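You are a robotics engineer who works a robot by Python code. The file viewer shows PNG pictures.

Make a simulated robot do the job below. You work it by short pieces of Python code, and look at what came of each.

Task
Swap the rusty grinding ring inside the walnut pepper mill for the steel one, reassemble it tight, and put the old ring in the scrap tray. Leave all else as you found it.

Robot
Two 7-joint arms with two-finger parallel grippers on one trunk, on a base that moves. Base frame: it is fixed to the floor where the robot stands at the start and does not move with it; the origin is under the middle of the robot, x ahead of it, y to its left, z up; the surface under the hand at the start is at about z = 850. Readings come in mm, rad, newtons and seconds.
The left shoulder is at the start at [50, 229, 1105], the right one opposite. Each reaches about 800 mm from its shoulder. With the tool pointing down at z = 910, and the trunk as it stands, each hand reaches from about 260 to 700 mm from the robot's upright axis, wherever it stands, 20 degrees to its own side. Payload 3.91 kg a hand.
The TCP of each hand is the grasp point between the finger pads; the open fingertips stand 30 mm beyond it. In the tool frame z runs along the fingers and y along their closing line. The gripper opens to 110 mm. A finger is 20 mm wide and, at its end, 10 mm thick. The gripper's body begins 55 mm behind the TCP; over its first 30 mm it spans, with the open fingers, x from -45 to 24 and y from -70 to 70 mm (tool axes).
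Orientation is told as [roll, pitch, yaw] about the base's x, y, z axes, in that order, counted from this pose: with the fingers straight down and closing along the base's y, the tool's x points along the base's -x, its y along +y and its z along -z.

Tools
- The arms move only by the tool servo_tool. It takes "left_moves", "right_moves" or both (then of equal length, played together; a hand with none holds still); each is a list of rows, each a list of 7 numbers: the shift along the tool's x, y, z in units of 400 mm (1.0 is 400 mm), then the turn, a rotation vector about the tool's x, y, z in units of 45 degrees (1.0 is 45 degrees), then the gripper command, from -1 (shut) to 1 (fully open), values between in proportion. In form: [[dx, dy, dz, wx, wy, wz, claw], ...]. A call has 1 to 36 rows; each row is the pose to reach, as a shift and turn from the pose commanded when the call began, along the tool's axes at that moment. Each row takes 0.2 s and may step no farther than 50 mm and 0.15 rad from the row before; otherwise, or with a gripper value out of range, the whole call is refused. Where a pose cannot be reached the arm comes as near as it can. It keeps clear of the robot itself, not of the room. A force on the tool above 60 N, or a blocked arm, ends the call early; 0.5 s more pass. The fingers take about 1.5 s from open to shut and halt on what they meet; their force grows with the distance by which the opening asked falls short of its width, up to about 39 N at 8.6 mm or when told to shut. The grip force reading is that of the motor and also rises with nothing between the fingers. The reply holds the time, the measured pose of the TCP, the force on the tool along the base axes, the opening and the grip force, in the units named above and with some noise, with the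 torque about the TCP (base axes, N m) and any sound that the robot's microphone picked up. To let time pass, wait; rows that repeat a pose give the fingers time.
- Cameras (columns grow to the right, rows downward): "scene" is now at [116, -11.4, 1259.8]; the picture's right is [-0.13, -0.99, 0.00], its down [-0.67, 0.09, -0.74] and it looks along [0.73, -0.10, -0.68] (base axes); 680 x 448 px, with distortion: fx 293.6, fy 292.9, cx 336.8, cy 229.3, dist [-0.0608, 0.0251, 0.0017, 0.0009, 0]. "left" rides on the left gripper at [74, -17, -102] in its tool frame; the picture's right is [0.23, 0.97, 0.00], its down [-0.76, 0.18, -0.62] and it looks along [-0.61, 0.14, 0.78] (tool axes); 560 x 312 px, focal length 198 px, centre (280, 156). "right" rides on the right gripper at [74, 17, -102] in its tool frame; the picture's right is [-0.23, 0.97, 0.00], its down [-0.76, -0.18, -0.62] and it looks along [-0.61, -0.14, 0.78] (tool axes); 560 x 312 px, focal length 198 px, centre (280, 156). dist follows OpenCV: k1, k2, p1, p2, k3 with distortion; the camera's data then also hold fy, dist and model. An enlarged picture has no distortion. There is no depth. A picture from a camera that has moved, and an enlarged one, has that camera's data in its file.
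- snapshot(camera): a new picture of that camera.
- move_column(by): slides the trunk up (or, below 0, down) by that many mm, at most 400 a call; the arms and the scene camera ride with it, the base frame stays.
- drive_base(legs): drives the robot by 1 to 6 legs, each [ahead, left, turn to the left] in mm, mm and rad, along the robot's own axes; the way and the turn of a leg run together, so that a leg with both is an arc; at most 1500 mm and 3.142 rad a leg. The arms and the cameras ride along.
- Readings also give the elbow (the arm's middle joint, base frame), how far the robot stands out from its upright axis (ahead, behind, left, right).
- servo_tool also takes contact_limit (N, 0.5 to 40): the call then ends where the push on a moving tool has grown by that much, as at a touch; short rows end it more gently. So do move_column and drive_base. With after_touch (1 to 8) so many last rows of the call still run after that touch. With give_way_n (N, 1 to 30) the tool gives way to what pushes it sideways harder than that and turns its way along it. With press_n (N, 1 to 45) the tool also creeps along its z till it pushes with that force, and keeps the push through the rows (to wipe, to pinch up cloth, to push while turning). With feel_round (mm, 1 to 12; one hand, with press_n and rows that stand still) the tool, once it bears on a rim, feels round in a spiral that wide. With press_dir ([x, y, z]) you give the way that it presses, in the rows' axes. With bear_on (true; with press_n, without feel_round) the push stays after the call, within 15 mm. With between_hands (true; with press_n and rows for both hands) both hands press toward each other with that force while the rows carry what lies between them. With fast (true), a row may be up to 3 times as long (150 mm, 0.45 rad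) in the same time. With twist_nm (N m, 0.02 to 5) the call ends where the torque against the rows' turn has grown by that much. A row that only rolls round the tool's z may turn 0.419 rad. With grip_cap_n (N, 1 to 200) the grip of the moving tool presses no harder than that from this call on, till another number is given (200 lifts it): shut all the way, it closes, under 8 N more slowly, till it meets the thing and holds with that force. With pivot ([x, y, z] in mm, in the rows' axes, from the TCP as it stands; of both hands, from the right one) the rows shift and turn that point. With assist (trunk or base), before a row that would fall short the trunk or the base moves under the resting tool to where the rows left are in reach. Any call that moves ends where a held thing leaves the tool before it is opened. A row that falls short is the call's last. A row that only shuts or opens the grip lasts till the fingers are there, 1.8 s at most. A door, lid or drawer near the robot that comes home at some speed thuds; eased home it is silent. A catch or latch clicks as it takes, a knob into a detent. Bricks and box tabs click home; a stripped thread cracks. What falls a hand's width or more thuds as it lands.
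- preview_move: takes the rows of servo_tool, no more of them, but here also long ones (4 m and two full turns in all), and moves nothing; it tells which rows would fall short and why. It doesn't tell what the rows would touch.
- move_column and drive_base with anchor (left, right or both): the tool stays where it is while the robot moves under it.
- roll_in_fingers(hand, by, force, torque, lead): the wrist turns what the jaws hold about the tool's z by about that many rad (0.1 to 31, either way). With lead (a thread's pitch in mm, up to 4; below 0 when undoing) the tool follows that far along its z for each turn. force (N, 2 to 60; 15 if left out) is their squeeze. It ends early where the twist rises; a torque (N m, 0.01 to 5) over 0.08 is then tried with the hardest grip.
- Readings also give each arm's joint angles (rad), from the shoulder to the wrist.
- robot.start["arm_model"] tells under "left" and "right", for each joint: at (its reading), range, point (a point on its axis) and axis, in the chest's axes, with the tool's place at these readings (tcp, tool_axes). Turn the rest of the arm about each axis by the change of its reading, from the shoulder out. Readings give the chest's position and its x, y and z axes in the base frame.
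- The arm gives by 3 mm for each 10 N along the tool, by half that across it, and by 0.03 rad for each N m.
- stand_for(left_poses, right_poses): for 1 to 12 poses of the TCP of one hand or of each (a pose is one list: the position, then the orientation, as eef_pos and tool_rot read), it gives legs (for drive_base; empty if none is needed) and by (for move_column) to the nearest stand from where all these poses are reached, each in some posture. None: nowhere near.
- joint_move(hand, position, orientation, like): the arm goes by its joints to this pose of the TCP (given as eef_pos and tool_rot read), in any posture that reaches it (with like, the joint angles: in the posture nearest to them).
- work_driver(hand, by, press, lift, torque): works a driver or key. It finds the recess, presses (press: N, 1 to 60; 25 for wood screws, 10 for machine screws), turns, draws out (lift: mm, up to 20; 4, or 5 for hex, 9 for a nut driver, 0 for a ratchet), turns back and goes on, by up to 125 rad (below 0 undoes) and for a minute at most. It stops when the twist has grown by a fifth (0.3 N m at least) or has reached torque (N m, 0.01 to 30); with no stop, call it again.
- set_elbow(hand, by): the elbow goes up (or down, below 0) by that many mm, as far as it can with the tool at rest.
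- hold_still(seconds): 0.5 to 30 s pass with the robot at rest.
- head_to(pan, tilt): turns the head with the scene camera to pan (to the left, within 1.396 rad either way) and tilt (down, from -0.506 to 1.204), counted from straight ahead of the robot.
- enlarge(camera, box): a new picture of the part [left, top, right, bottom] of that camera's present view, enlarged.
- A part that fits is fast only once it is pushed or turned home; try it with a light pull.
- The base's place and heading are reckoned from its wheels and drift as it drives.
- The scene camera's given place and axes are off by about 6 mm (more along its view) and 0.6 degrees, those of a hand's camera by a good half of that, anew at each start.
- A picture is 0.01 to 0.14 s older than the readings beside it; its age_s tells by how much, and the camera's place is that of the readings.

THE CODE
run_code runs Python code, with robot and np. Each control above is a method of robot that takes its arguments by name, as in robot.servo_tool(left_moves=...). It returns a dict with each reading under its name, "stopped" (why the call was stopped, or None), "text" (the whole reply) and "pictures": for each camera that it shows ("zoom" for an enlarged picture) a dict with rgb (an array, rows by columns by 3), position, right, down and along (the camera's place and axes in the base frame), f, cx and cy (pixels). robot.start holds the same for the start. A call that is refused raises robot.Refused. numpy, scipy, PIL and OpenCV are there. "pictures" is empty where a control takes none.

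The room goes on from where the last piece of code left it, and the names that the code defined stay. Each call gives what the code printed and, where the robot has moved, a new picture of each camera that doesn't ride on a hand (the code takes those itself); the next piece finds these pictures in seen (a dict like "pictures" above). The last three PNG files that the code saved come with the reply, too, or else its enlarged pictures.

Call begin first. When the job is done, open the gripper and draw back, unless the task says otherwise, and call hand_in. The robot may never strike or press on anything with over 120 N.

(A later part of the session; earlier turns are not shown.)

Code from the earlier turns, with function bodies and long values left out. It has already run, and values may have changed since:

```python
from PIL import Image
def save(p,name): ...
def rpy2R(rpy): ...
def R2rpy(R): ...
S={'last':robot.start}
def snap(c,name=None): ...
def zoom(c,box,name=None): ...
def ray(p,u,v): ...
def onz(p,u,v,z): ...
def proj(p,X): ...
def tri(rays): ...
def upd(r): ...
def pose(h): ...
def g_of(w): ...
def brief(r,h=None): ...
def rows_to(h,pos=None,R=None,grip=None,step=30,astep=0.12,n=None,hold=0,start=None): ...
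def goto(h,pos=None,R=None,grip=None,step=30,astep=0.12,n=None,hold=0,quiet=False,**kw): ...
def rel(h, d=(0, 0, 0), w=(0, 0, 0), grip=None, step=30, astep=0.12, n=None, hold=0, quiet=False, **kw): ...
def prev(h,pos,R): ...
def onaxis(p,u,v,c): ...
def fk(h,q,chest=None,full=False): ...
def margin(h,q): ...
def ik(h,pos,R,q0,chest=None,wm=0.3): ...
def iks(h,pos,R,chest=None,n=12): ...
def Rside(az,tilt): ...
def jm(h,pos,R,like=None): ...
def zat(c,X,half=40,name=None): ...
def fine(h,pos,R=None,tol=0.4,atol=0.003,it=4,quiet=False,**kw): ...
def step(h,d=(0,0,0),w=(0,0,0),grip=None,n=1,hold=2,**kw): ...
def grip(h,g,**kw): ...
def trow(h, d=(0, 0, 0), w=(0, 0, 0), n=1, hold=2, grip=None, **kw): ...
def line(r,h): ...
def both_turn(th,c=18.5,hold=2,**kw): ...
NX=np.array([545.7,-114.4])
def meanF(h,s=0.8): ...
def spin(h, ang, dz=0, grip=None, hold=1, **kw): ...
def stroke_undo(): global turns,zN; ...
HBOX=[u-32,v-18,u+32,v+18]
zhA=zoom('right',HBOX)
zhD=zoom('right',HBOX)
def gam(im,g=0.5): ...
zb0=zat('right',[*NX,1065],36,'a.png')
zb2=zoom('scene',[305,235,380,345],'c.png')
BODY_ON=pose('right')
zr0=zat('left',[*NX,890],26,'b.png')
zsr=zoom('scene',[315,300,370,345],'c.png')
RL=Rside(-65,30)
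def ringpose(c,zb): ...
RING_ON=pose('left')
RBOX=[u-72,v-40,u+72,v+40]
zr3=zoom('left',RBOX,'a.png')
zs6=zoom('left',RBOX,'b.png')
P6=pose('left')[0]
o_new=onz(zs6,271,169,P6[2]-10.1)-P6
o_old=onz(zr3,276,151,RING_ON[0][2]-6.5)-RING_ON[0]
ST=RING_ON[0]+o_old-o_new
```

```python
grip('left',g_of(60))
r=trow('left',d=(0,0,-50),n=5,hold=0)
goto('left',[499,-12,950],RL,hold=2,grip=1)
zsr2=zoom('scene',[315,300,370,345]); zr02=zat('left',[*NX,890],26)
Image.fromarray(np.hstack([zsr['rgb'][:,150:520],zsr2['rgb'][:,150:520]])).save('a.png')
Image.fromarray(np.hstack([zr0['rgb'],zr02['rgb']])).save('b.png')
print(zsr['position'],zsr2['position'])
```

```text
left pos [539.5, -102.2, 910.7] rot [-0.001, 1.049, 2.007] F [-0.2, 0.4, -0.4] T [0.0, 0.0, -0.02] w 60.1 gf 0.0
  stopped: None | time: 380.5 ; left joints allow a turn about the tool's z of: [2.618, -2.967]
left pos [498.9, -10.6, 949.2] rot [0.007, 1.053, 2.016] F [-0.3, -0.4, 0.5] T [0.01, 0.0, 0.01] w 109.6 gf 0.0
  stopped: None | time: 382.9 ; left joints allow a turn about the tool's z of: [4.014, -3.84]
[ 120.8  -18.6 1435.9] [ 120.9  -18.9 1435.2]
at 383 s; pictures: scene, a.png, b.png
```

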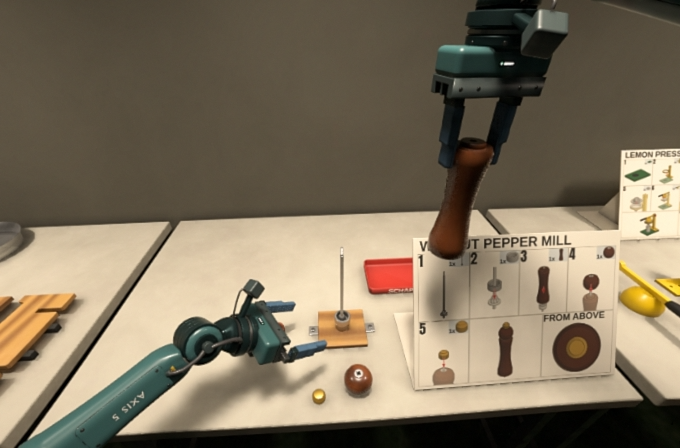

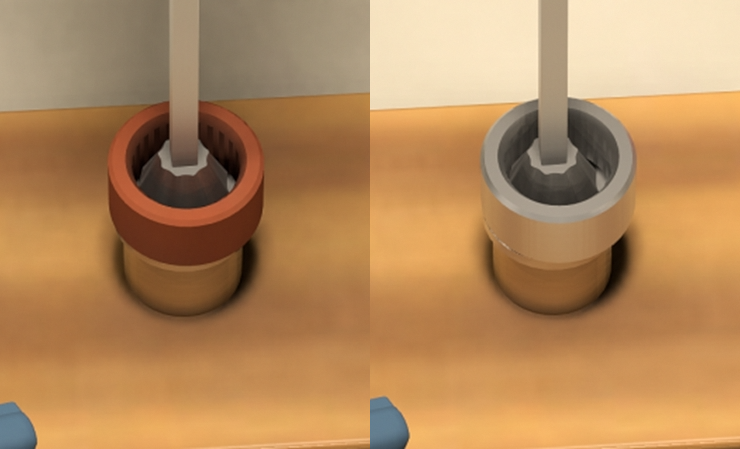

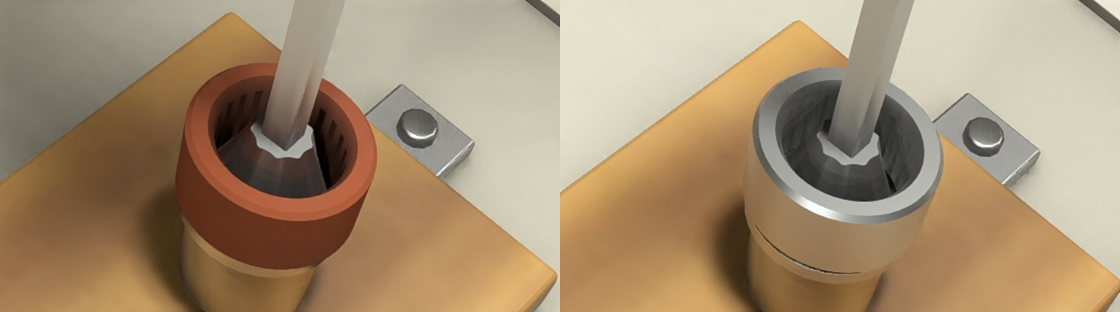

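```python
RH=Rside(-90,0)
goto('left',[545,20,1060],RH,hold=1,step=20); print(S['last']['left_joint angles'])
RB=BODY_ON[1]
goto('right',[546,-114.5,1315],RB,step=20,hold=1)
goto('right',[546,-114.5,1283],RB,step=5,hold=2,contact_limit=3)
zl1=zat('left',[*NX,1095],35,'a.png'); zoom('scene',[300,190,385,290],'b.png'); zat('right',pose('right')[0],60,'c.png')
```

```text
left pos [546.6, 19.7, 1061.3] rot [-3.064, 1.57, -1.5] F [-0.7, -0.2, -0.3] T [0.01, 0.03, -0.04] w 109.6 gf 0.1
  stopped: None | time: 384.7 ; left joints allow a turn about the tool's z of: [1.571, -5.236]
[0.745, 0.302, -0.63, 1.107, -0.977, 1.201, -1.506]
right pos [545.1, -116.5, 1314.8] rot [0.002, 0.003, 0.006] F [0.2, -0.4, -1.8] T [0.02, 0.0, 0.0] w 52.8 gf 39.2
  stopped: None | time: 387.0 ; right joints allow a turn about the tool's z of: [2.443, -3.665]
right pos [547.3, -113.4, 1283.9] rot [0.004, 0.011, 0.005] F [0.1, -0.4, -0.8] T [-0.02, -0.04, -0.02] w 52.8 gf 38.4
  stopped: None | time: 389.0 ; right joints allow a turn about the tool's z of: [2.443, -3.665]
at 389 s; pictures: scene, a.png, b.png, c.png
```

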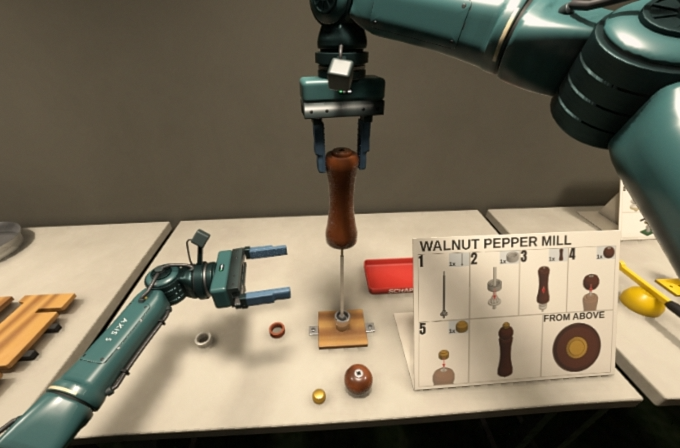

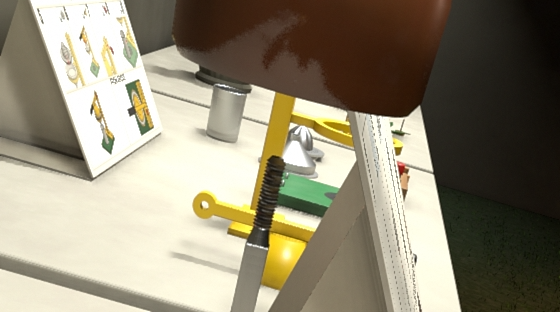

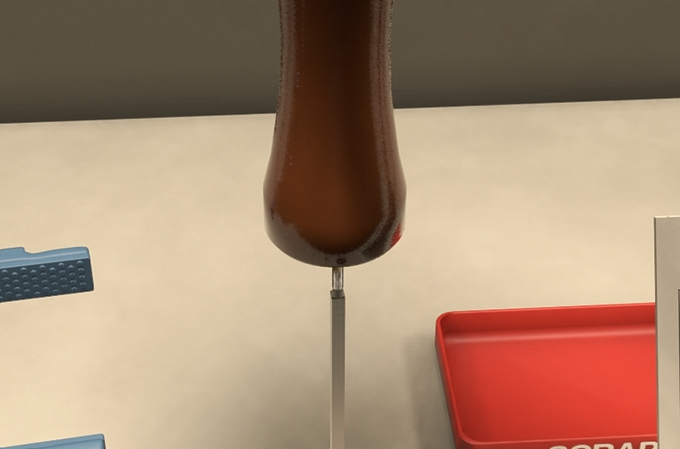

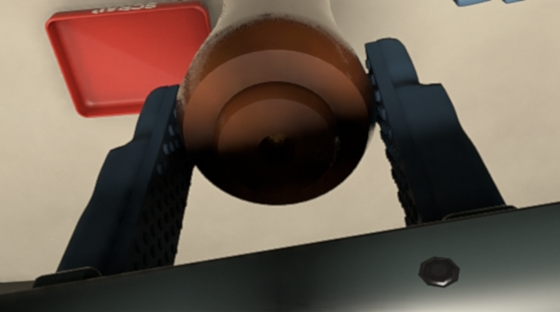

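```python
for z,st in [(1255,3),(1190,5),(1130,5),(1112,3)]:
    r=goto('right',[546,-114.5,z],RB,step=st,hold=2,contact_limit=3)
    if r['stopped']: break
print(meanF('right'))
zat('right',pose('right')[0],30,'c.png'); zoom('scene',[300,250,385,350],'b.png')
```

```text
right pos [546.6, -113.2, 1254.9] rot [0.0, 0.002, 0.005] F [0.0, -0.4, -2.1] T [0.0, 0.03, 0.02] w 52.8 gf 38.7
  stopped: None | time: 391.6 ; right joints allow a turn about the tool's z of: [2.443, -3.84]
right pos [545.7, -115.0, 1191.1] rot [0.0, 0.002, 0.005] F [-0.4, 0.2, -1.2] T [0.01, -0.02, -0.01] w 52.8 gf 38.4
  stopped: None | time: 394.8 ; right joints allow a turn about the tool's z of: [2.269, -3.84]
right pos [544.7, -114.5, 1128.7] rot [0.004, 0.01, 0.005] F [0.2, -0.1, -1.2] T [0.0, -0.01, -0.03] w 52.8 gf 38.9
  stopped: None | time: 398.0 ; right joints allow a turn about the tool's z of: [2.443, -3.84]
right pos [545.8, -114.1, 1111.2] rot [0.004, 0.01, 0.005] F [-0.2, 0.1, -1.2] T [0.03, 0.0, -0.02] w 52.8 gf 39.2
  stopped: None | time: 399.8 ; right joints allow a turn about the tool's z of: [2.443, -3.84]
[ 0.17 -0.01 -1.54]
at 401 s; pictures: scene, c.png, b.png
```

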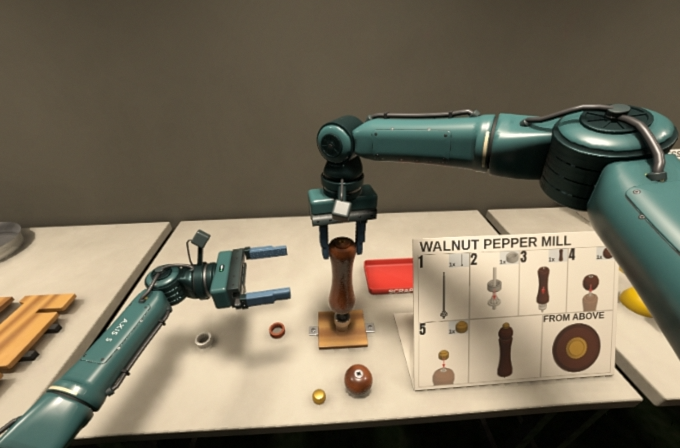

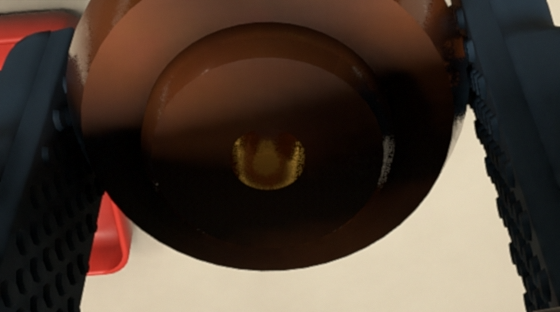

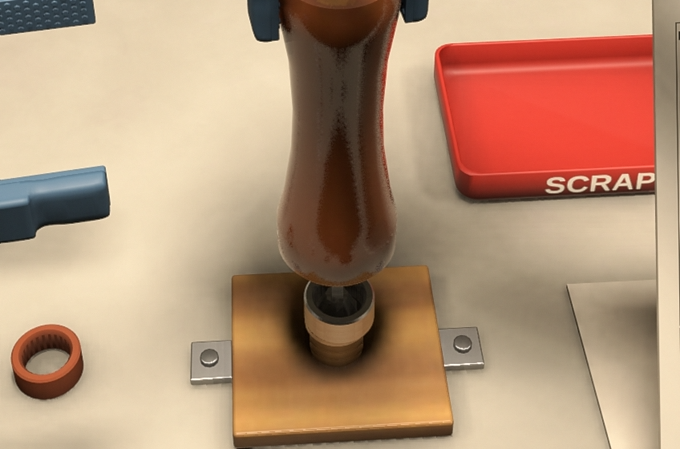

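```python
for z,st in [(1092,2),(1072,2),(1056,1.5)]:
    r=goto('right',[546,-114.8,z],RB,step=st,hold=2,contact_limit=3)
    if r['stopped']: break
print(meanF('right'))
zat('right',pose('right')[0],60,'c.png'); zoom('scene',[300,250,385,350],'b.png')
```

```text
right pos [546.1, -114.0, 1092.7] rot [0.001, 0.001, 0.006] F [0.2, -0.4, -0.4] T [0.0, -0.02, -0.02] w 52.8 gf 39.2
  stopped: None | time: 403.2 ; right joints allow a turn about the tool's z of: [2.269, -3.84]
right pos [546.2, -116.0, 1073.3] rot [0.001, 0.001, 0.006] F [0.1, 0.6, -1.8] T [-0.03, 0.05, 0.03] w 52.8 gf 38.8
  stopped: None | time: 406.0 ; right joints allow a turn about the tool's z of: [2.269, -3.84]
right pos [546.0, -115.2, 1054.1] rot [0.005, 0.014, 0.012] F [-0.3, 0.7, -1.5] T [0.04, 0.01, -0.01] w 52.8 gf 39.0
  stopped: None | time: 409.2 ; right joints allow a turn about the tool's z of: [2.269, -3.84]
[ 0.3  -0.26 -1.29]
at 410 s; pictures: scene, c.png, b.png
```

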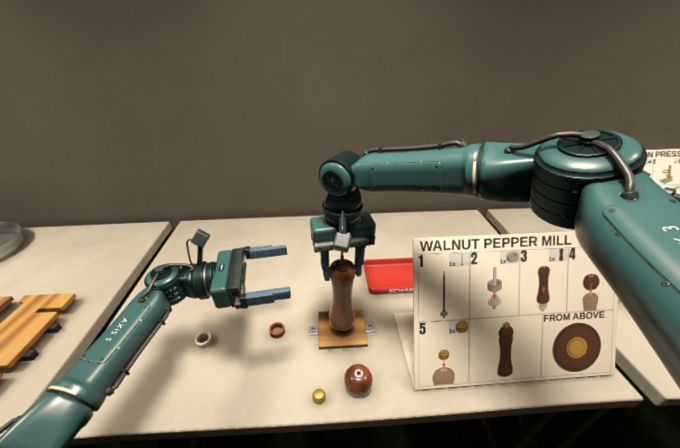

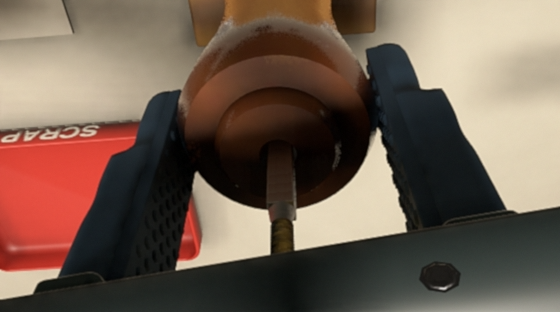

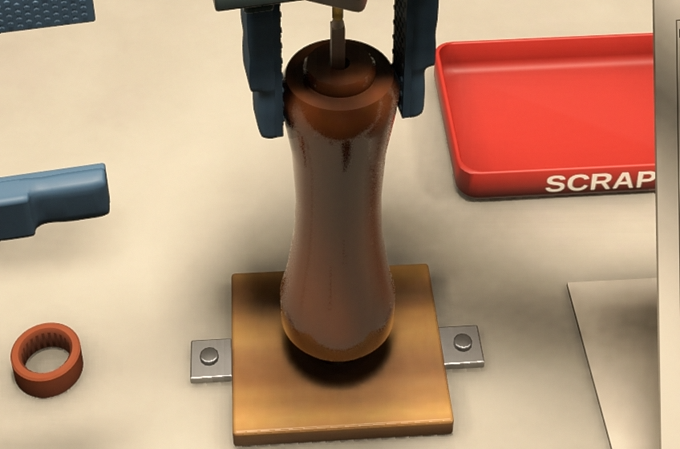

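```python
r=goto('right',[546,-114.5,1046],RB,step=1,hold=1,contact_limit=6)
print(meanF('right')); line(S['last'],'right')
grip('right',g_of(80))
goto('right',[*NX,1120],[0,0,0],step=10,hold=2)
zb0b=zat('right',[*NX,1065],36)
zb2b=zoom('scene',[305,235,380,345])
Image.fromarray(np.hstack([zb2['rgb'][:,180:500],zb2b['rgb'][:,180:500]])).save('a.png')
Image.fromarray(np.hstack([zb0['rgb'],zb0b['rgb']])).save('b.png')
print(zb2['position'],zb2b['position'])
```

```text
right pos [545.9, -114.1, 1052.3] rot [0.002, 0.005, 0.002] F [0.5, 0.0, 4.0] T [-0.03, 0.08, 0.02] w 52.8 gf 39.1
  stopped: None | time: 412.0 ; right joints allow a turn about the tool's z of: [2.269, -3.84]
[-0.44 -0.1   3.46]
[546.0, -114.1, 1052.3] [0.002, 0.005, 0.002] F [0.0, 0.8, 4.1] T [-0.04, 0.06, 0.03] w 52.8  
right pos [546.0, -114.1, 1052.3] rot [0.003, 0.006, 0.004] F [0.3, -0.2, 0.5] T [-0.01, 0.01, 0.02] w 80.0 gf 0.0
  stopped: None | time: 414.4 ; right joints allow a turn about the tool's z of: [2.269, -3.84]
right pos [547.2, -114.5, 1116.3] rot [0.0, -0.003, 0.005] F [0.1, 0.2, -0.2] T [0.01, -0.02, -0.02] w 80.0 gf 0.1
  stopped: None | time: 416.3 ; right joints allow a turn about the tool's z of: [2.269, -3.84]
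[ 120.6  -18.5 1434.6] [ 120.7  -18.6 1435.1]
at 416 s; pictures: scene, a.png, b.png
```

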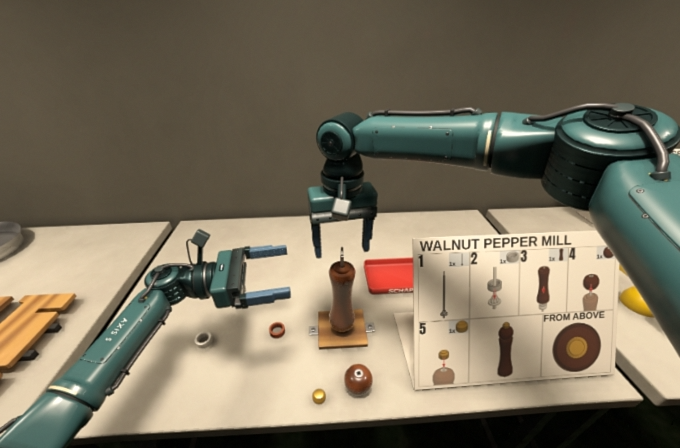

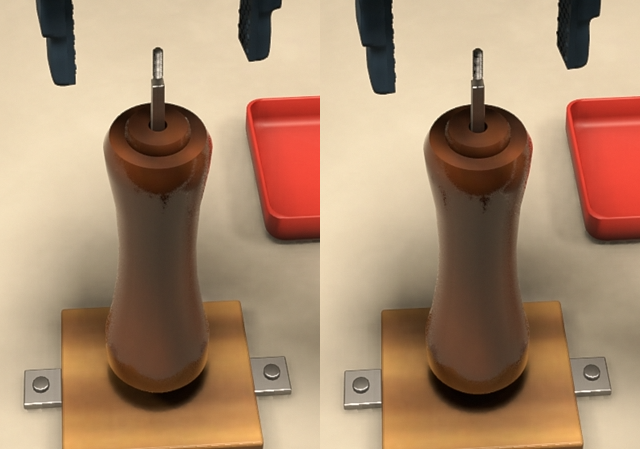

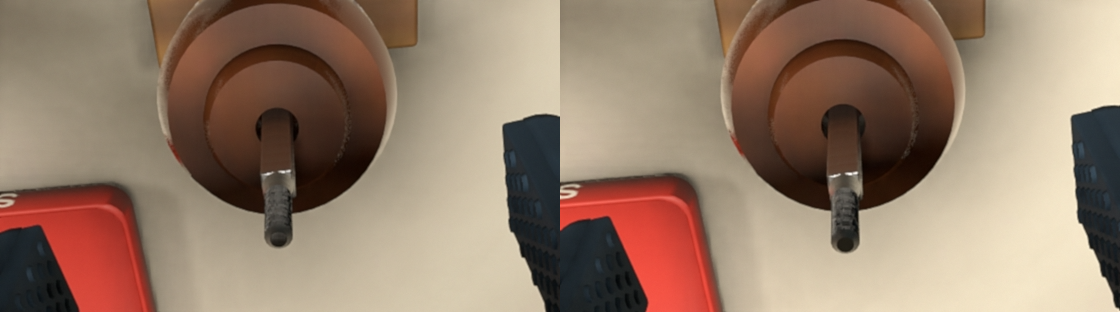

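```python
goto('right',[*NX,1160],[0,0,0],hold=0,quiet=True)
goto('right',[410.4,-118.9,1150],[0,0,0.006],hold=0,quiet=True)
goto('right',[410.4,-118.9,935],[0,0,0.006],hold=2,step=25)
goto('right',[410.4,-118.9,890],[0,0,0.006],hold=2,step=8)
goto('right',[410.4,-118.9,881],[0,0,0.006],hold=2,step=3,contact_limit=3)
zhE=zoom('right',HBOX)
Image.fromarray(gam(np.hstack([zhD['rgb'],zhE['rgb']]))).save('a.png')
```

```text
right pos [408.4, -117.8, 934.7] rot [-0.003, -0.001, 0.011] F [0.6, 0.5, 0.6] T [-0.04, 0.02, -0.02] w 80.0 gf 0.0
  stopped: None | time: 421.0 ; right joints allow a turn about the tool's z of: [1.745, -4.189]
right pos [410.2, -118.7, 890.2] rot [-0.002, -0.001, 0.013] F [0.0, -0.6, -0.7] T [-0.01, -0.02, 0.0] w 80.0 gf 0.1
  stopped: None | time: 422.6 ; right joints allow a turn about the tool's z of: [1.745, -4.189]
right pos [408.8, -120.2, 881.6] rot [0.001, 0.009, 0.003] F [-0.2, 0.0, -0.4] T [0.0, 0.02, 0.0] w 80.0 gf 0.0
  stopped: None | time: 424.0 ; right joints allow a turn about the tool's z of: [1.745, -4.189]
at 424 s; pictures: scene, a.png
```

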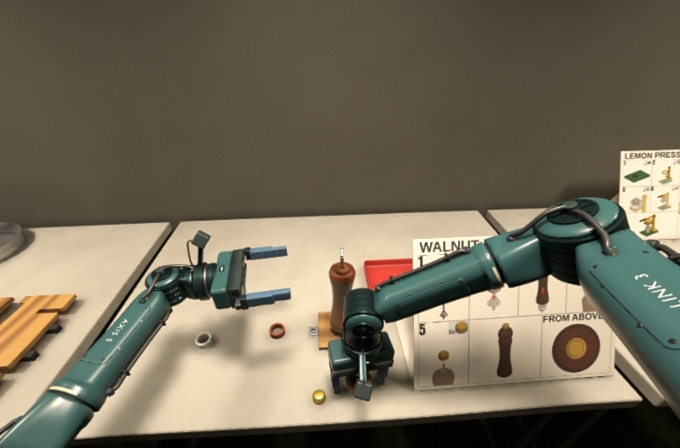

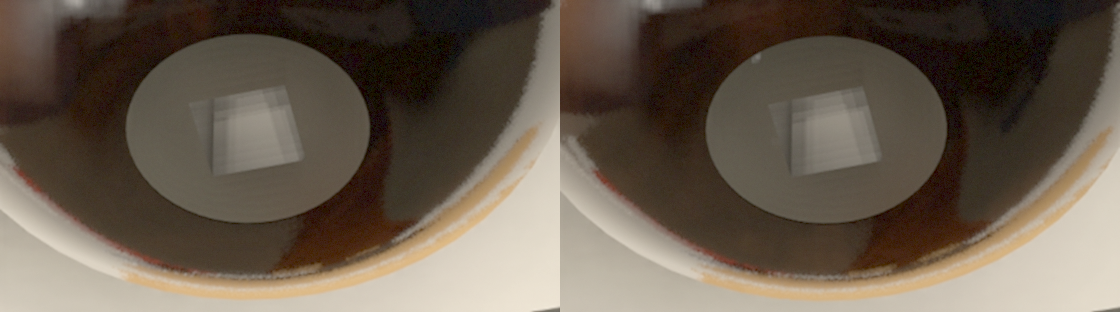

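```python
goto('right',[410.2,-119.0,881],[0,0,0.006],hold=2)
grip('right',-1); HP=pose('right')
r=rel('right',d=(0,0,40),step=10,hold=1)
zhF=zoom('right',HBOX)
Image.fromarray(gam(np.hstack([zhA['rgb'],zhF['rgb']]))).save('a.png')
goto('right',[410,-119,1160],[0,0,0.006],hold=0,quiet=True)
goto('right',[545.5,-114.8,1160],[0,0,0.006],hold=1)
goto('right',[545.5,-114.8,1136],[0,0,0.006],step=5,hold=2,contact_limit=3)
zat('left',[*NX,1100],35,'b.png'); zoom('scene',[310,205,375,285],'c.png')
```

```text
right pos [411.9, -118.2, 880.2] rot [0.0, 0.004, 0.002] F [0.4, 0.3, -0.2] T [0.0, -0.02, 0.05] w 80.0 gf 0.1
  stopped: None | time: 424.9 ; right joints allow a turn about the tool's z of: [1.745, -4.363]
right pos [411.9, -118.2, 880.5] rot [0.0, 0.002, 0.002] F [0.2, 1.1, 0.3] T [-0.02, 0.01, 0.0] w 55.1 gf 39.2
  stopped: None | time: 426.1 ; right joints allow a turn about the tool's z of: [1.745, -4.363]
right pos [410.8, -118.6, 920.6] rot [0.0, 0.002, 0.003] F [0.1, -0.2, -0.8] T [-0.01, 0.0, 0.0] w 55.1 gf 38.9
  stopped: None | time: 427.3 ; right joints allow a turn about the tool's z of: [1.745, -4.189]
right pos [548.0, -115.4, 1159.2] rot [0.001, 0.0, 0.0] F [-0.5, -0.4, -1.6] T [0.02, -0.02, -0.04] w 55.1 gf 38.6
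  stopped: None | time: 430.9 ; right joints allow a turn about the tool's z of: [2.269, -3.84]
right pos [547.2, -114.9, 1136.0] rot [0.003, 0.001, 0.013] F [-0.2, 0.7, -1.3] T [0.0, -0.02, 0.03] w 55.1 gf 38.9
  stopped: None | time: 432.4 ; right joints allow a turn about the tool's z of: [2.443, -3.84]
at 432 s; pictures: scene, a.png, b.png, c.png
```

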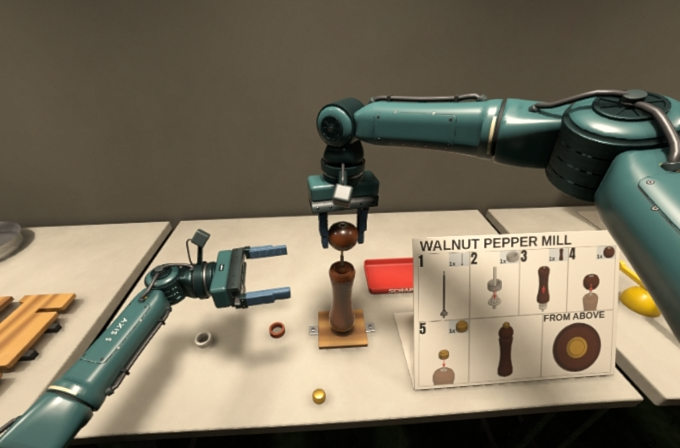

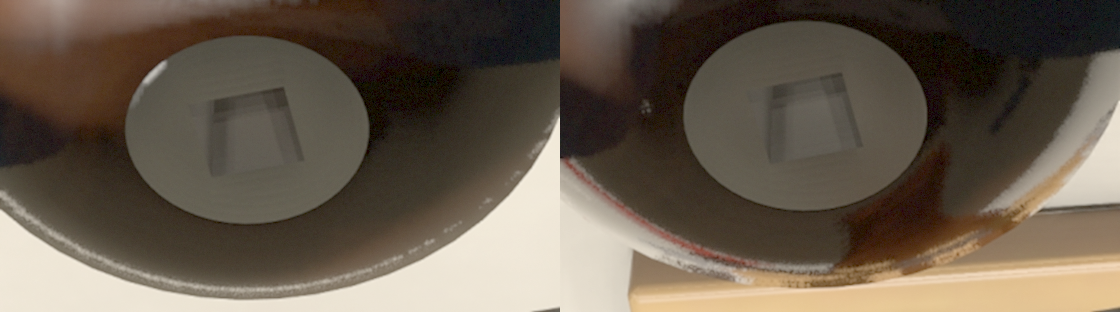

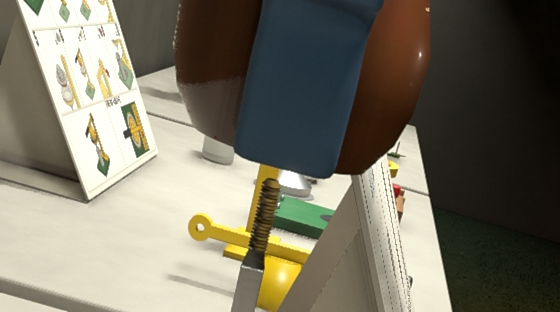

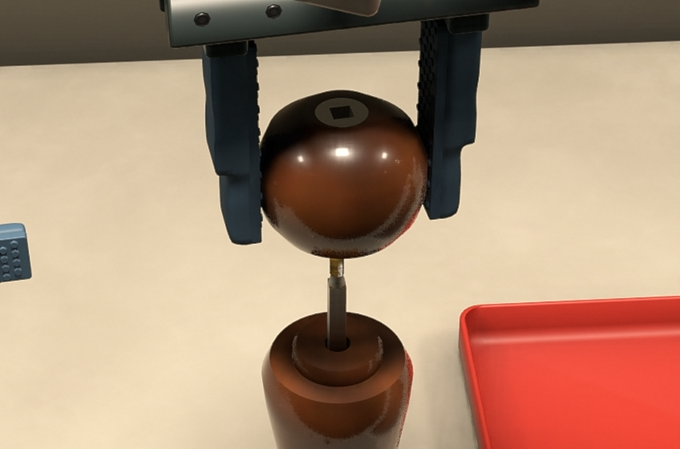

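```python
goto('right',[546.6,-113.6,1130],[0,0,0.006],step=3,hold=2,contact_limit=2.5)
zoom('scene',[310,205,375,285],'a.png')
r=trow('right',d=(0,0,24),n=16,hold=1,contact_limit=2.5); line(r,'right'); print(meanF('right'))
zat('left',[*NX,1085],35,'b.png'); zoom('scene',[310,205,375,285],'c.png')
```

```text
right pos [544.5, -114.3, 1129.7] rot [-0.006, 0.004, 0.002] F [0.2, 0.2, -0.1] T [-0.01, 0.0, -0.02] w 55.1 gf 39.1
  stopped: None | time: 433.6 ; right joints allow a turn about the tool's z of: [2.443, -3.84]
[545.5, -113.0, 1106.5] [-0.006, 0.004, 0.002] F [0.4, 0.3, -1.0] T [0.02, -0.02, -0.01] w 55.1  
[ 0.19 -0.29 -0.84]
at 438 s; pictures: scene, a.png, b.png, c.png
```

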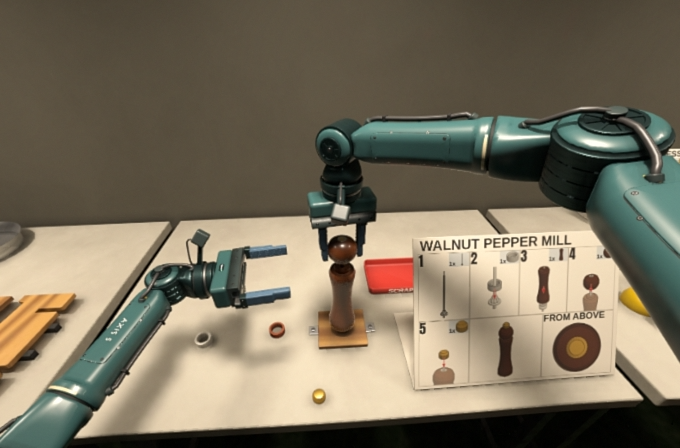

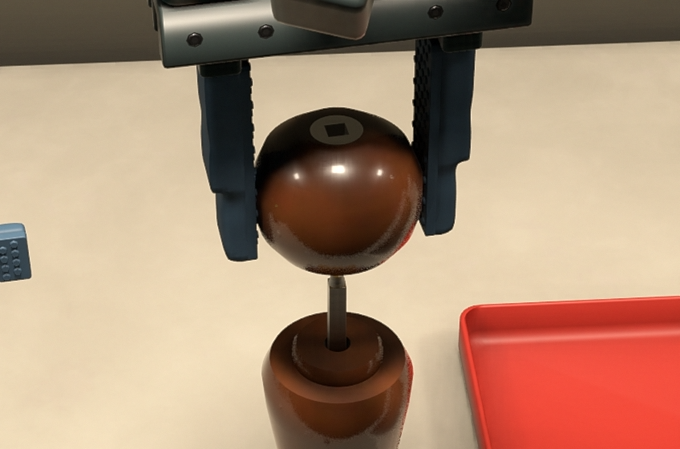

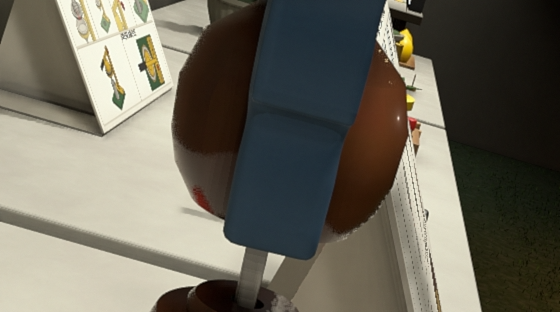

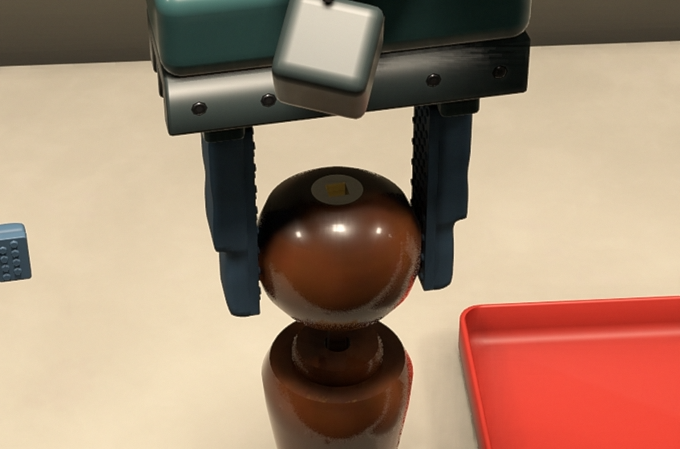

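```python
r=trow('right',d=(0,0,33),n=24,hold=1,contact_limit=3); line(r,'right'); print(meanF('right'))
zhG=zoom('right',HBOX); Image.fromarray(gam(zhG['rgb'])).save('a.png')
zat('left',[*NX,1070],35,'b.png'); zoom('scene',[310,205,375,285],'c.png')
```

```text
[546.2, -113.1, 1075.3] [-0.006, 0.002, 0.002] F [0.3, -0.6, 1.1] T [0.01, 0.0, 0.05] w 55.1 stopped in row 25 (right hand): the force on the tool changed by as much as was asked; the commanded pose now lies on the row's line, as far along as the tool got 
[-0.02 -0.34  0.17]
at 444 s; pictures: scene, a.png, b.png, c.png
```

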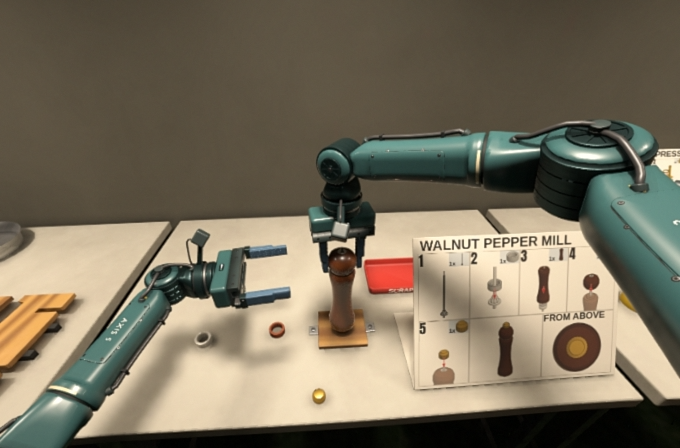

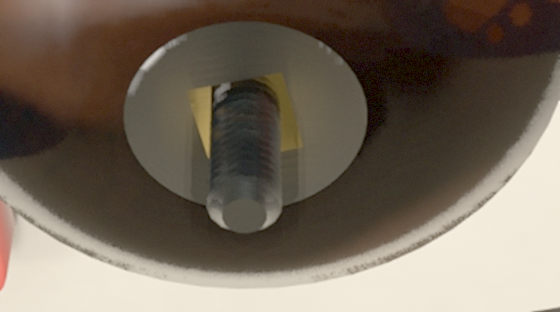

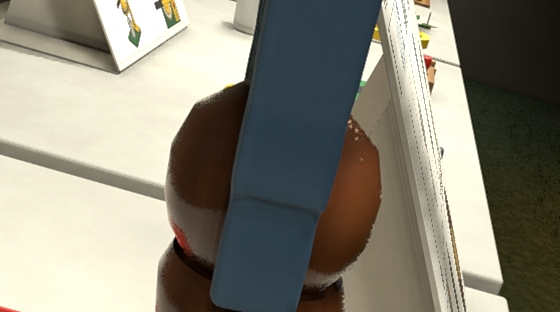

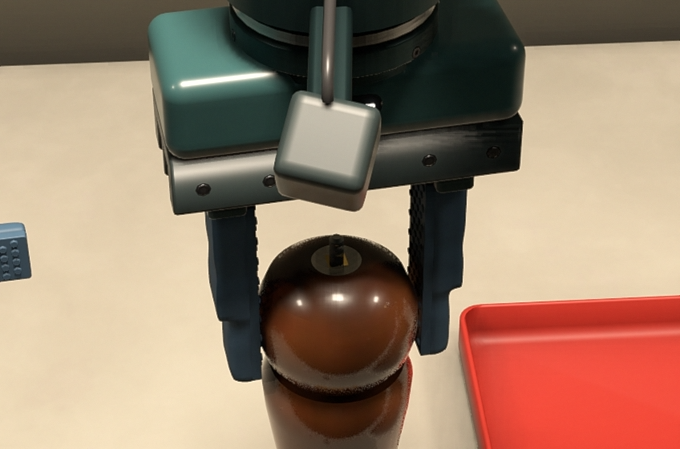

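```python
grip('right',g_of(80))
goto('right',[*NX,1160],[0,0,0],step=15,hold=0,quiet=True)
goto('left',[545,110,1060],RH,hold=0,quiet=True)
goto('right',[400.6,-37.6,1150],[0,0,0],grip=g_of(45),hold=0,quiet=True)
goto('right',[400.6,-37.6,915],[0,0,0],hold=2,step=25)
goto('right',[400.6,-37.6,890],[0,0,0],hold=2,step=6)
goto('right',[400.6,-37.6,882],[0,0,0],hold=2,step=3,contact_limit=3)
pz=snap('right'); u,v=proj(pz,pose('right')[0]-[0,0,22]); NBOX=[u-54,v-30,u+54,v+30]
zn2=zoom('right',NBOX,'a.png'); print(proj(zn2,pose('right')[0]*[1,1,0]+[0,0,869]))
```

```text
right pos [546.1, -113.1, 1075.3] rot [-0.006, 0.002, 0.004] F [0.2, 0.0, 0.3] T [-0.02, 0.0, 0.02] w 80.1 gf 0.0
  stopped: None | time: 445.4 ; right joints allow a turn about the tool's z of: [2.269, -3.84]
right pos [401.8, -35.0, 916.1] rot [0.001, -0.002, 0.0] F [-0.8, -0.4, -0.4] T [0.0, -0.03, 0.04] w 44.8 gf 0.1
  stopped: None | time: 452.7 ; right joints allow a turn about the tool's z of: [1.571, -4.363]
right pos [398.4, -37.1, 889.1] rot [0.003, 0.008, 0.0] F [0.5, 0.0, 0.3] T [-0.01, -0.03, -0.02] w 44.8 gf 0.1
  stopped: None | time: 454.2 ; right joints allow a turn about the tool's z of: [1.571, -4.363]
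right pos [401.3, -38.2, 881.9] rot [0.003, -0.001, 0.001] F [-0.4, 0.4, 0.1] T [0.01, 0.0, 0.0] w 44.8 gf 0.1
  stopped: None | time: 455.4 ; right joints allow a turn about the tool's z of: [1.571, -4.363]
[285.239 192.251]
at 455 s; pictures: scene, a.png
```

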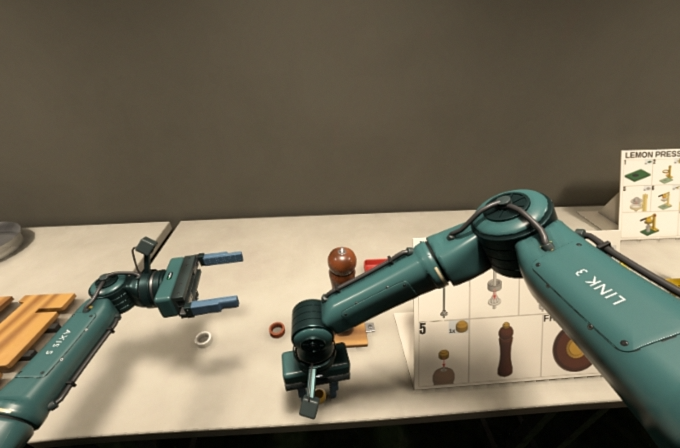

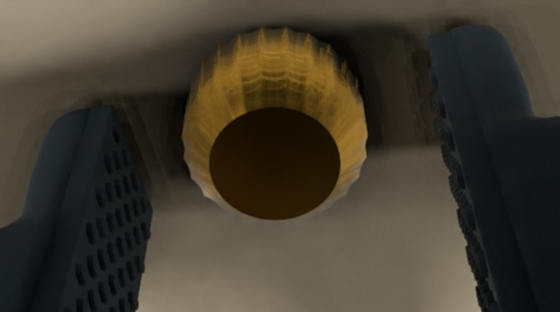

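```python
ims=[zn2['rgb']]
goto('right',[400.6,-37.6,884],[0,0,1.57],hold=2)
ims.append(zoom('right',NBOX)['rgb'])
grip('right',-1); PN=pose('right')[0]
ims.append(zoom('right',NBOX)['rgb'])
grip('right',g_of(45))
goto('right',[PN[0],-37.6,884],[0,0,0],hold=2)
goto('right',[PN[0],-37.6,882],[0,0,0],hold=2,contact_limit=3)
ims.append(zoom('right',NBOX)['rgb'])
im=gam(np.vstack([np.hstack(ims[:2]),np.hstack(ims[2:])]),0.7)
Image.fromarray(im).save('a.png')
```

```text
right pos [399.6, -37.1, 883.9] rot [-0.005, 0.003, 1.565] F [0.1, -0.6, 0.1] T [-0.02, 0.0, 0.02] w 44.8 gf 0.0
  stopped: None | time: 458.8 ; right joints allow a turn about the tool's z of: [3.142, -2.793]
right pos [399.6, -37.0, 884.0] rot [-0.005, 0.003, 1.565] F [0.3, -0.4, 1.4] T [0.01, -0.02, -0.01] w 24.9 gf 38.7
  stopped: None | time: 460.0 ; right joints allow a turn about the tool's z of: [3.142, -2.793]
right pos [399.6, -37.0, 884.0] rot [-0.005, 0.003, 1.565] F [1.0, -0.1, -1.0] T [0.0, -0.02, 0.05] w 44.7 gf 0.1
  stopped: None | time: 461.2 ; right joints allow a turn about the tool's z of: [3.142, -2.793]
right pos [400.9, -38.7, 884.3] rot [-0.007, 0.005, -0.002] F [0.3, -0.4, 0.7] T [0.04, -0.01, 0.0] w 44.7 gf 0.1
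  stopped: None | time: 464.5 ; right joints allow a turn about the tool's z of: [1.571, -4.363]
right pos [399.3, -36.4, 881.8] rot [0.002, 0.003, 0.0] F [0.0, 0.0, -0.1] T [0.0, -0.02, -0.02] w 44.7 gf 0.1
  stopped: None | time: 465.3 ; right joints allow a turn about the tool's z of: [1.571, -4.363]
at 465 s; pictures: scene, a.png
```

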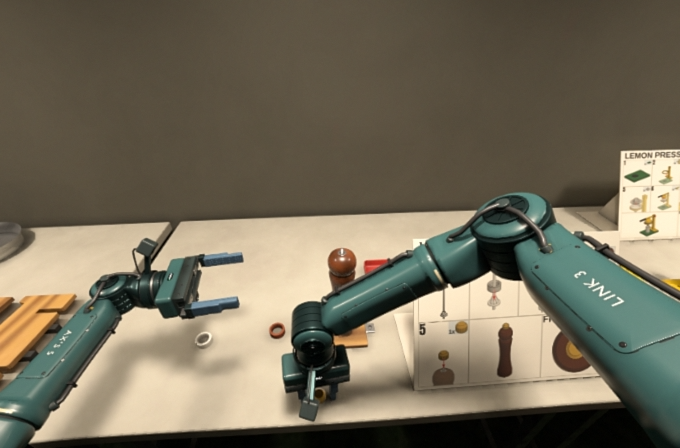

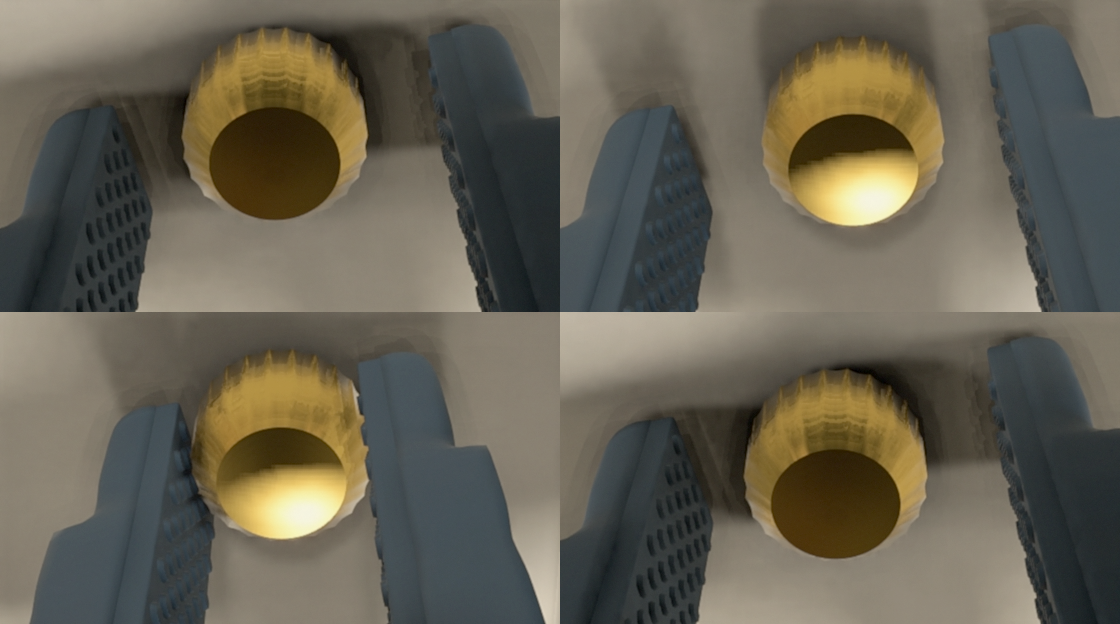

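```python
grip('right',-1); NP=pose('right')
r=rel('right',d=(0,0,40),step=10,hold=0)
zn3=zoom('right',NBOX)
goto('right',[400,-37,1160],[0,0,0],hold=0,quiet=True)
goto('right',[*NX,1160],[0,0,0],hold=1)
goto('left',[545,-5,1050],RH,hold=1,step=20)
goto('right',[*NX,1133],[0,0,0],step=4,hold=2,contact_limit=2.5)
zl2=zat('left',[*NX,1100],24,'a.png'); zs_=zoom('scene',[320,222,365,262],'b.png')
Image.fromarray(gam(np.hstack([zn3['rgb'],zoom('right',NBOX)['rgb']]),0.7)).save('c.png')
```

```text
right pos [399.3, -36.4, 881.9] rot [0.002, 0.003, 0.0] F [-0.2, -0.3, 1.1] T [0.03, 0.0, -0.02] w 24.9 gf 38.6
  stopped: None | time: 466.5 ; right joints allow a turn about the tool's z of: [1.571, -4.363]
right pos [398.9, -37.3, 922.3] rot [0.002, 0.003, 0.0] F [0.3, 0.6, -0.7] T [0.0, 0.0, 0.0] w 24.9 gf 38.6
  stopped: None | time: 467.7 ; right joints allow a turn about the tool's z of: [1.571, -4.363]
right pos [548.2, -114.4, 1161.5] rot [0.002, -0.002, 0.003] F [0.4, 0.2, -1.5] T [-0.01, -0.02, -0.03] w 24.9 gf 38.5
  stopped: None | time: 471.5 ; right joints allow a turn about the tool's z of: [2.443, -3.84]
left pos [545.3, -6.1, 1050.7] rot [-1.446, 1.569, 0.119] F [0.6, -0.3, 0.5] T [0.02, 0.01, 0.0] w 109.6 gf 0.1
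  stopped: None | time: 473.2 ; left joints allow a turn about the tool's z of: [1.571, -5.236]
right pos [544.9, -113.7, 1132.7] rot [0.002, -0.002, 0.003] F [0.0, -0.4, -0.3] T [0.01, 0.0, -0.01] w 24.9 gf 39.3
  stopped: None | time: 475.5 ; right joints allow a turn about the tool's z of: [2.269, -3.84]
at 476 s; pictures: scene, a.png, b.png, c.png
```

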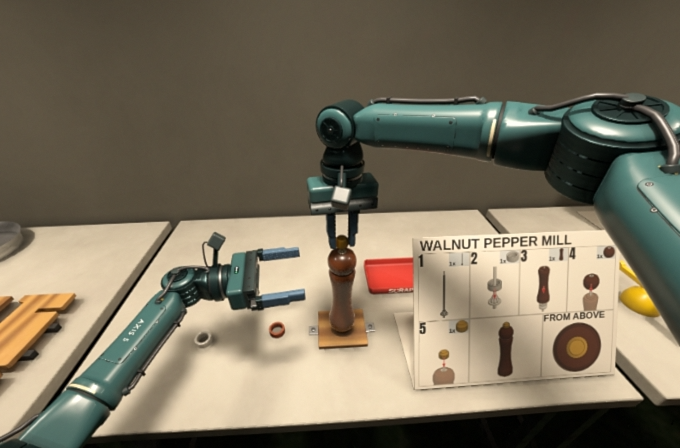

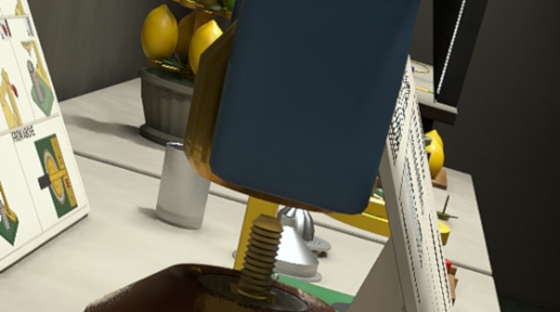

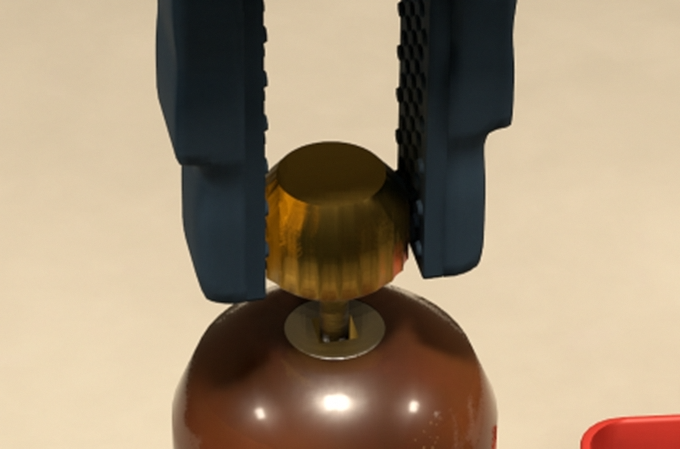

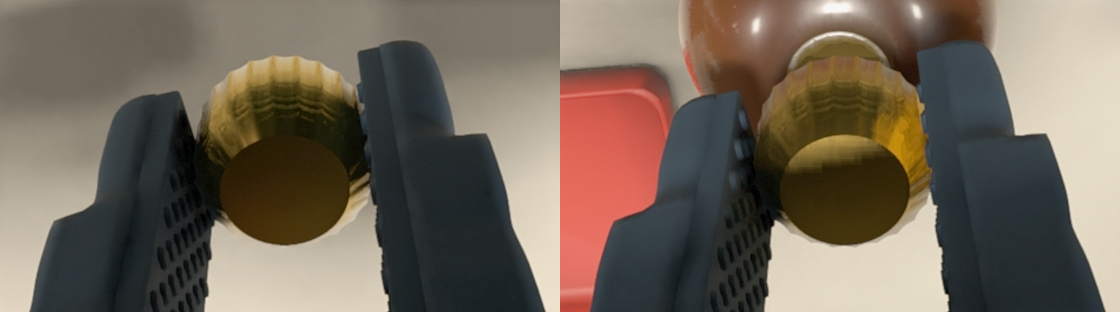

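```python
r=trow('right',d=(0,0,14),n=14,hold=1,contact_limit=3); line(r,'right'); print(meanF('right'))
zl2=zat('left',[*NX,1095],24,'a.png'); zs_=zoom('scene',[320,222,365,262],'b.png')
```

```text
[543.6, -114.0, 1123.0] [0.002, -0.002, 0.003] F [-0.2, 0.4, 0.5] T [-0.01, 0.05, 0.01] w 24.9 stopped in row 14 (right hand): the force on the tool changed by as much as was asked; the commanded pose now lies on the row's line, as far along as the tool got 
[-0.31 -0.21 -0.03]
at 480 s; pictures: scene, a.png, b.png
```

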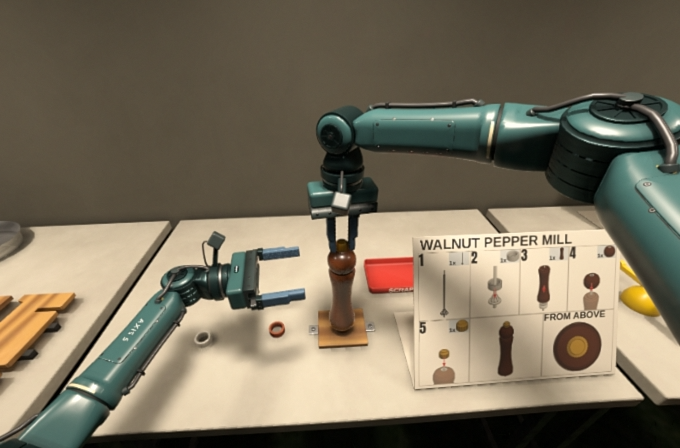

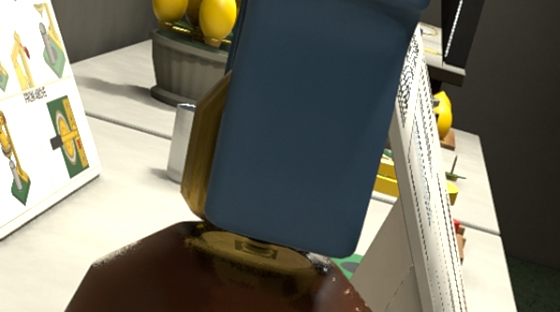

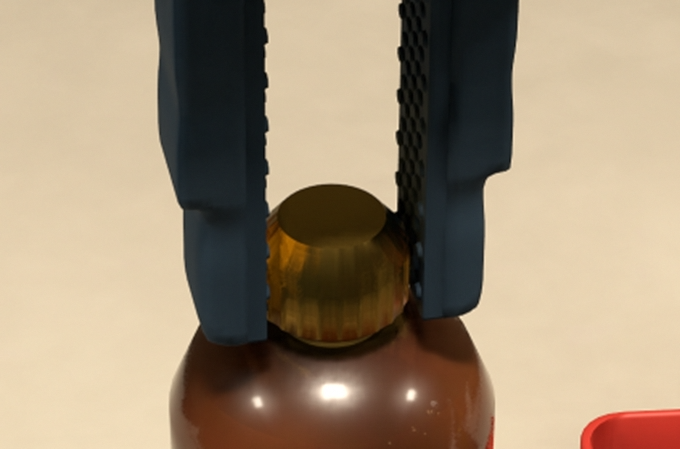

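```python
r=spin('right',-2.6,hold=1); line(r,'right')
r=trow('right',w=(0,0,2.3),n=10,hold=1,press_n=4,twist_nm=0.15); line(r,'right')
if not r['stopped']:
    r=trow('right',w=(0,0,2.3),n=10,hold=1,press_n=4,twist_nm=0.15); line(r,'right')
print(meanF('right'))
r=trow('right',d=(0,0,-3),n=2,hold=1); line(r,'right'); print('pull',meanF('right'))
r=trow('right',d=(0,0,2),n=2,hold=1); line(r,'right')
zl2=zat('left',[*NX,1095],24,'a.png'); zs_=zoom('scene',[320,222,365,262],'b.png')
```

```text
[545.5, -114.7, 1122.6] [-0.001, 0.001, 2.599] F [-2.2, 0.1, 0.3] T [0.0, 0.02, -0.28] w 24.9  
[545.1, -113.7, 1123.0] [-0.005, -0.004, 0.312] F [-0.1, 1.1, 1.6] T [0.09, 0.15, 0.01] w 24.6  
[545.0, -114.6, 1123.1] [0.001, -0.001, -1.993] F [-0.6, 1.0, 3.3] T [-0.02, 0.06, 0.02] w 24.6  
[-0.29  0.45  3.18]
[545.0, -115.0, 1123.2] [0.0, -0.001, -1.993] F [-0.7, 0.7, -2.6] T [0.06, 0.07, -0.03] w 24.6  
pull [-0.21  0.56 -2.26]
[546.1, -114.0, 1122.4] [-0.001, -0.002, -1.994] F [-1.6, 0.6, 0.6] T [0.05, 0.24, -0.01] w 24.6
at 490 s; pictures: scene, a.png, b.png
```

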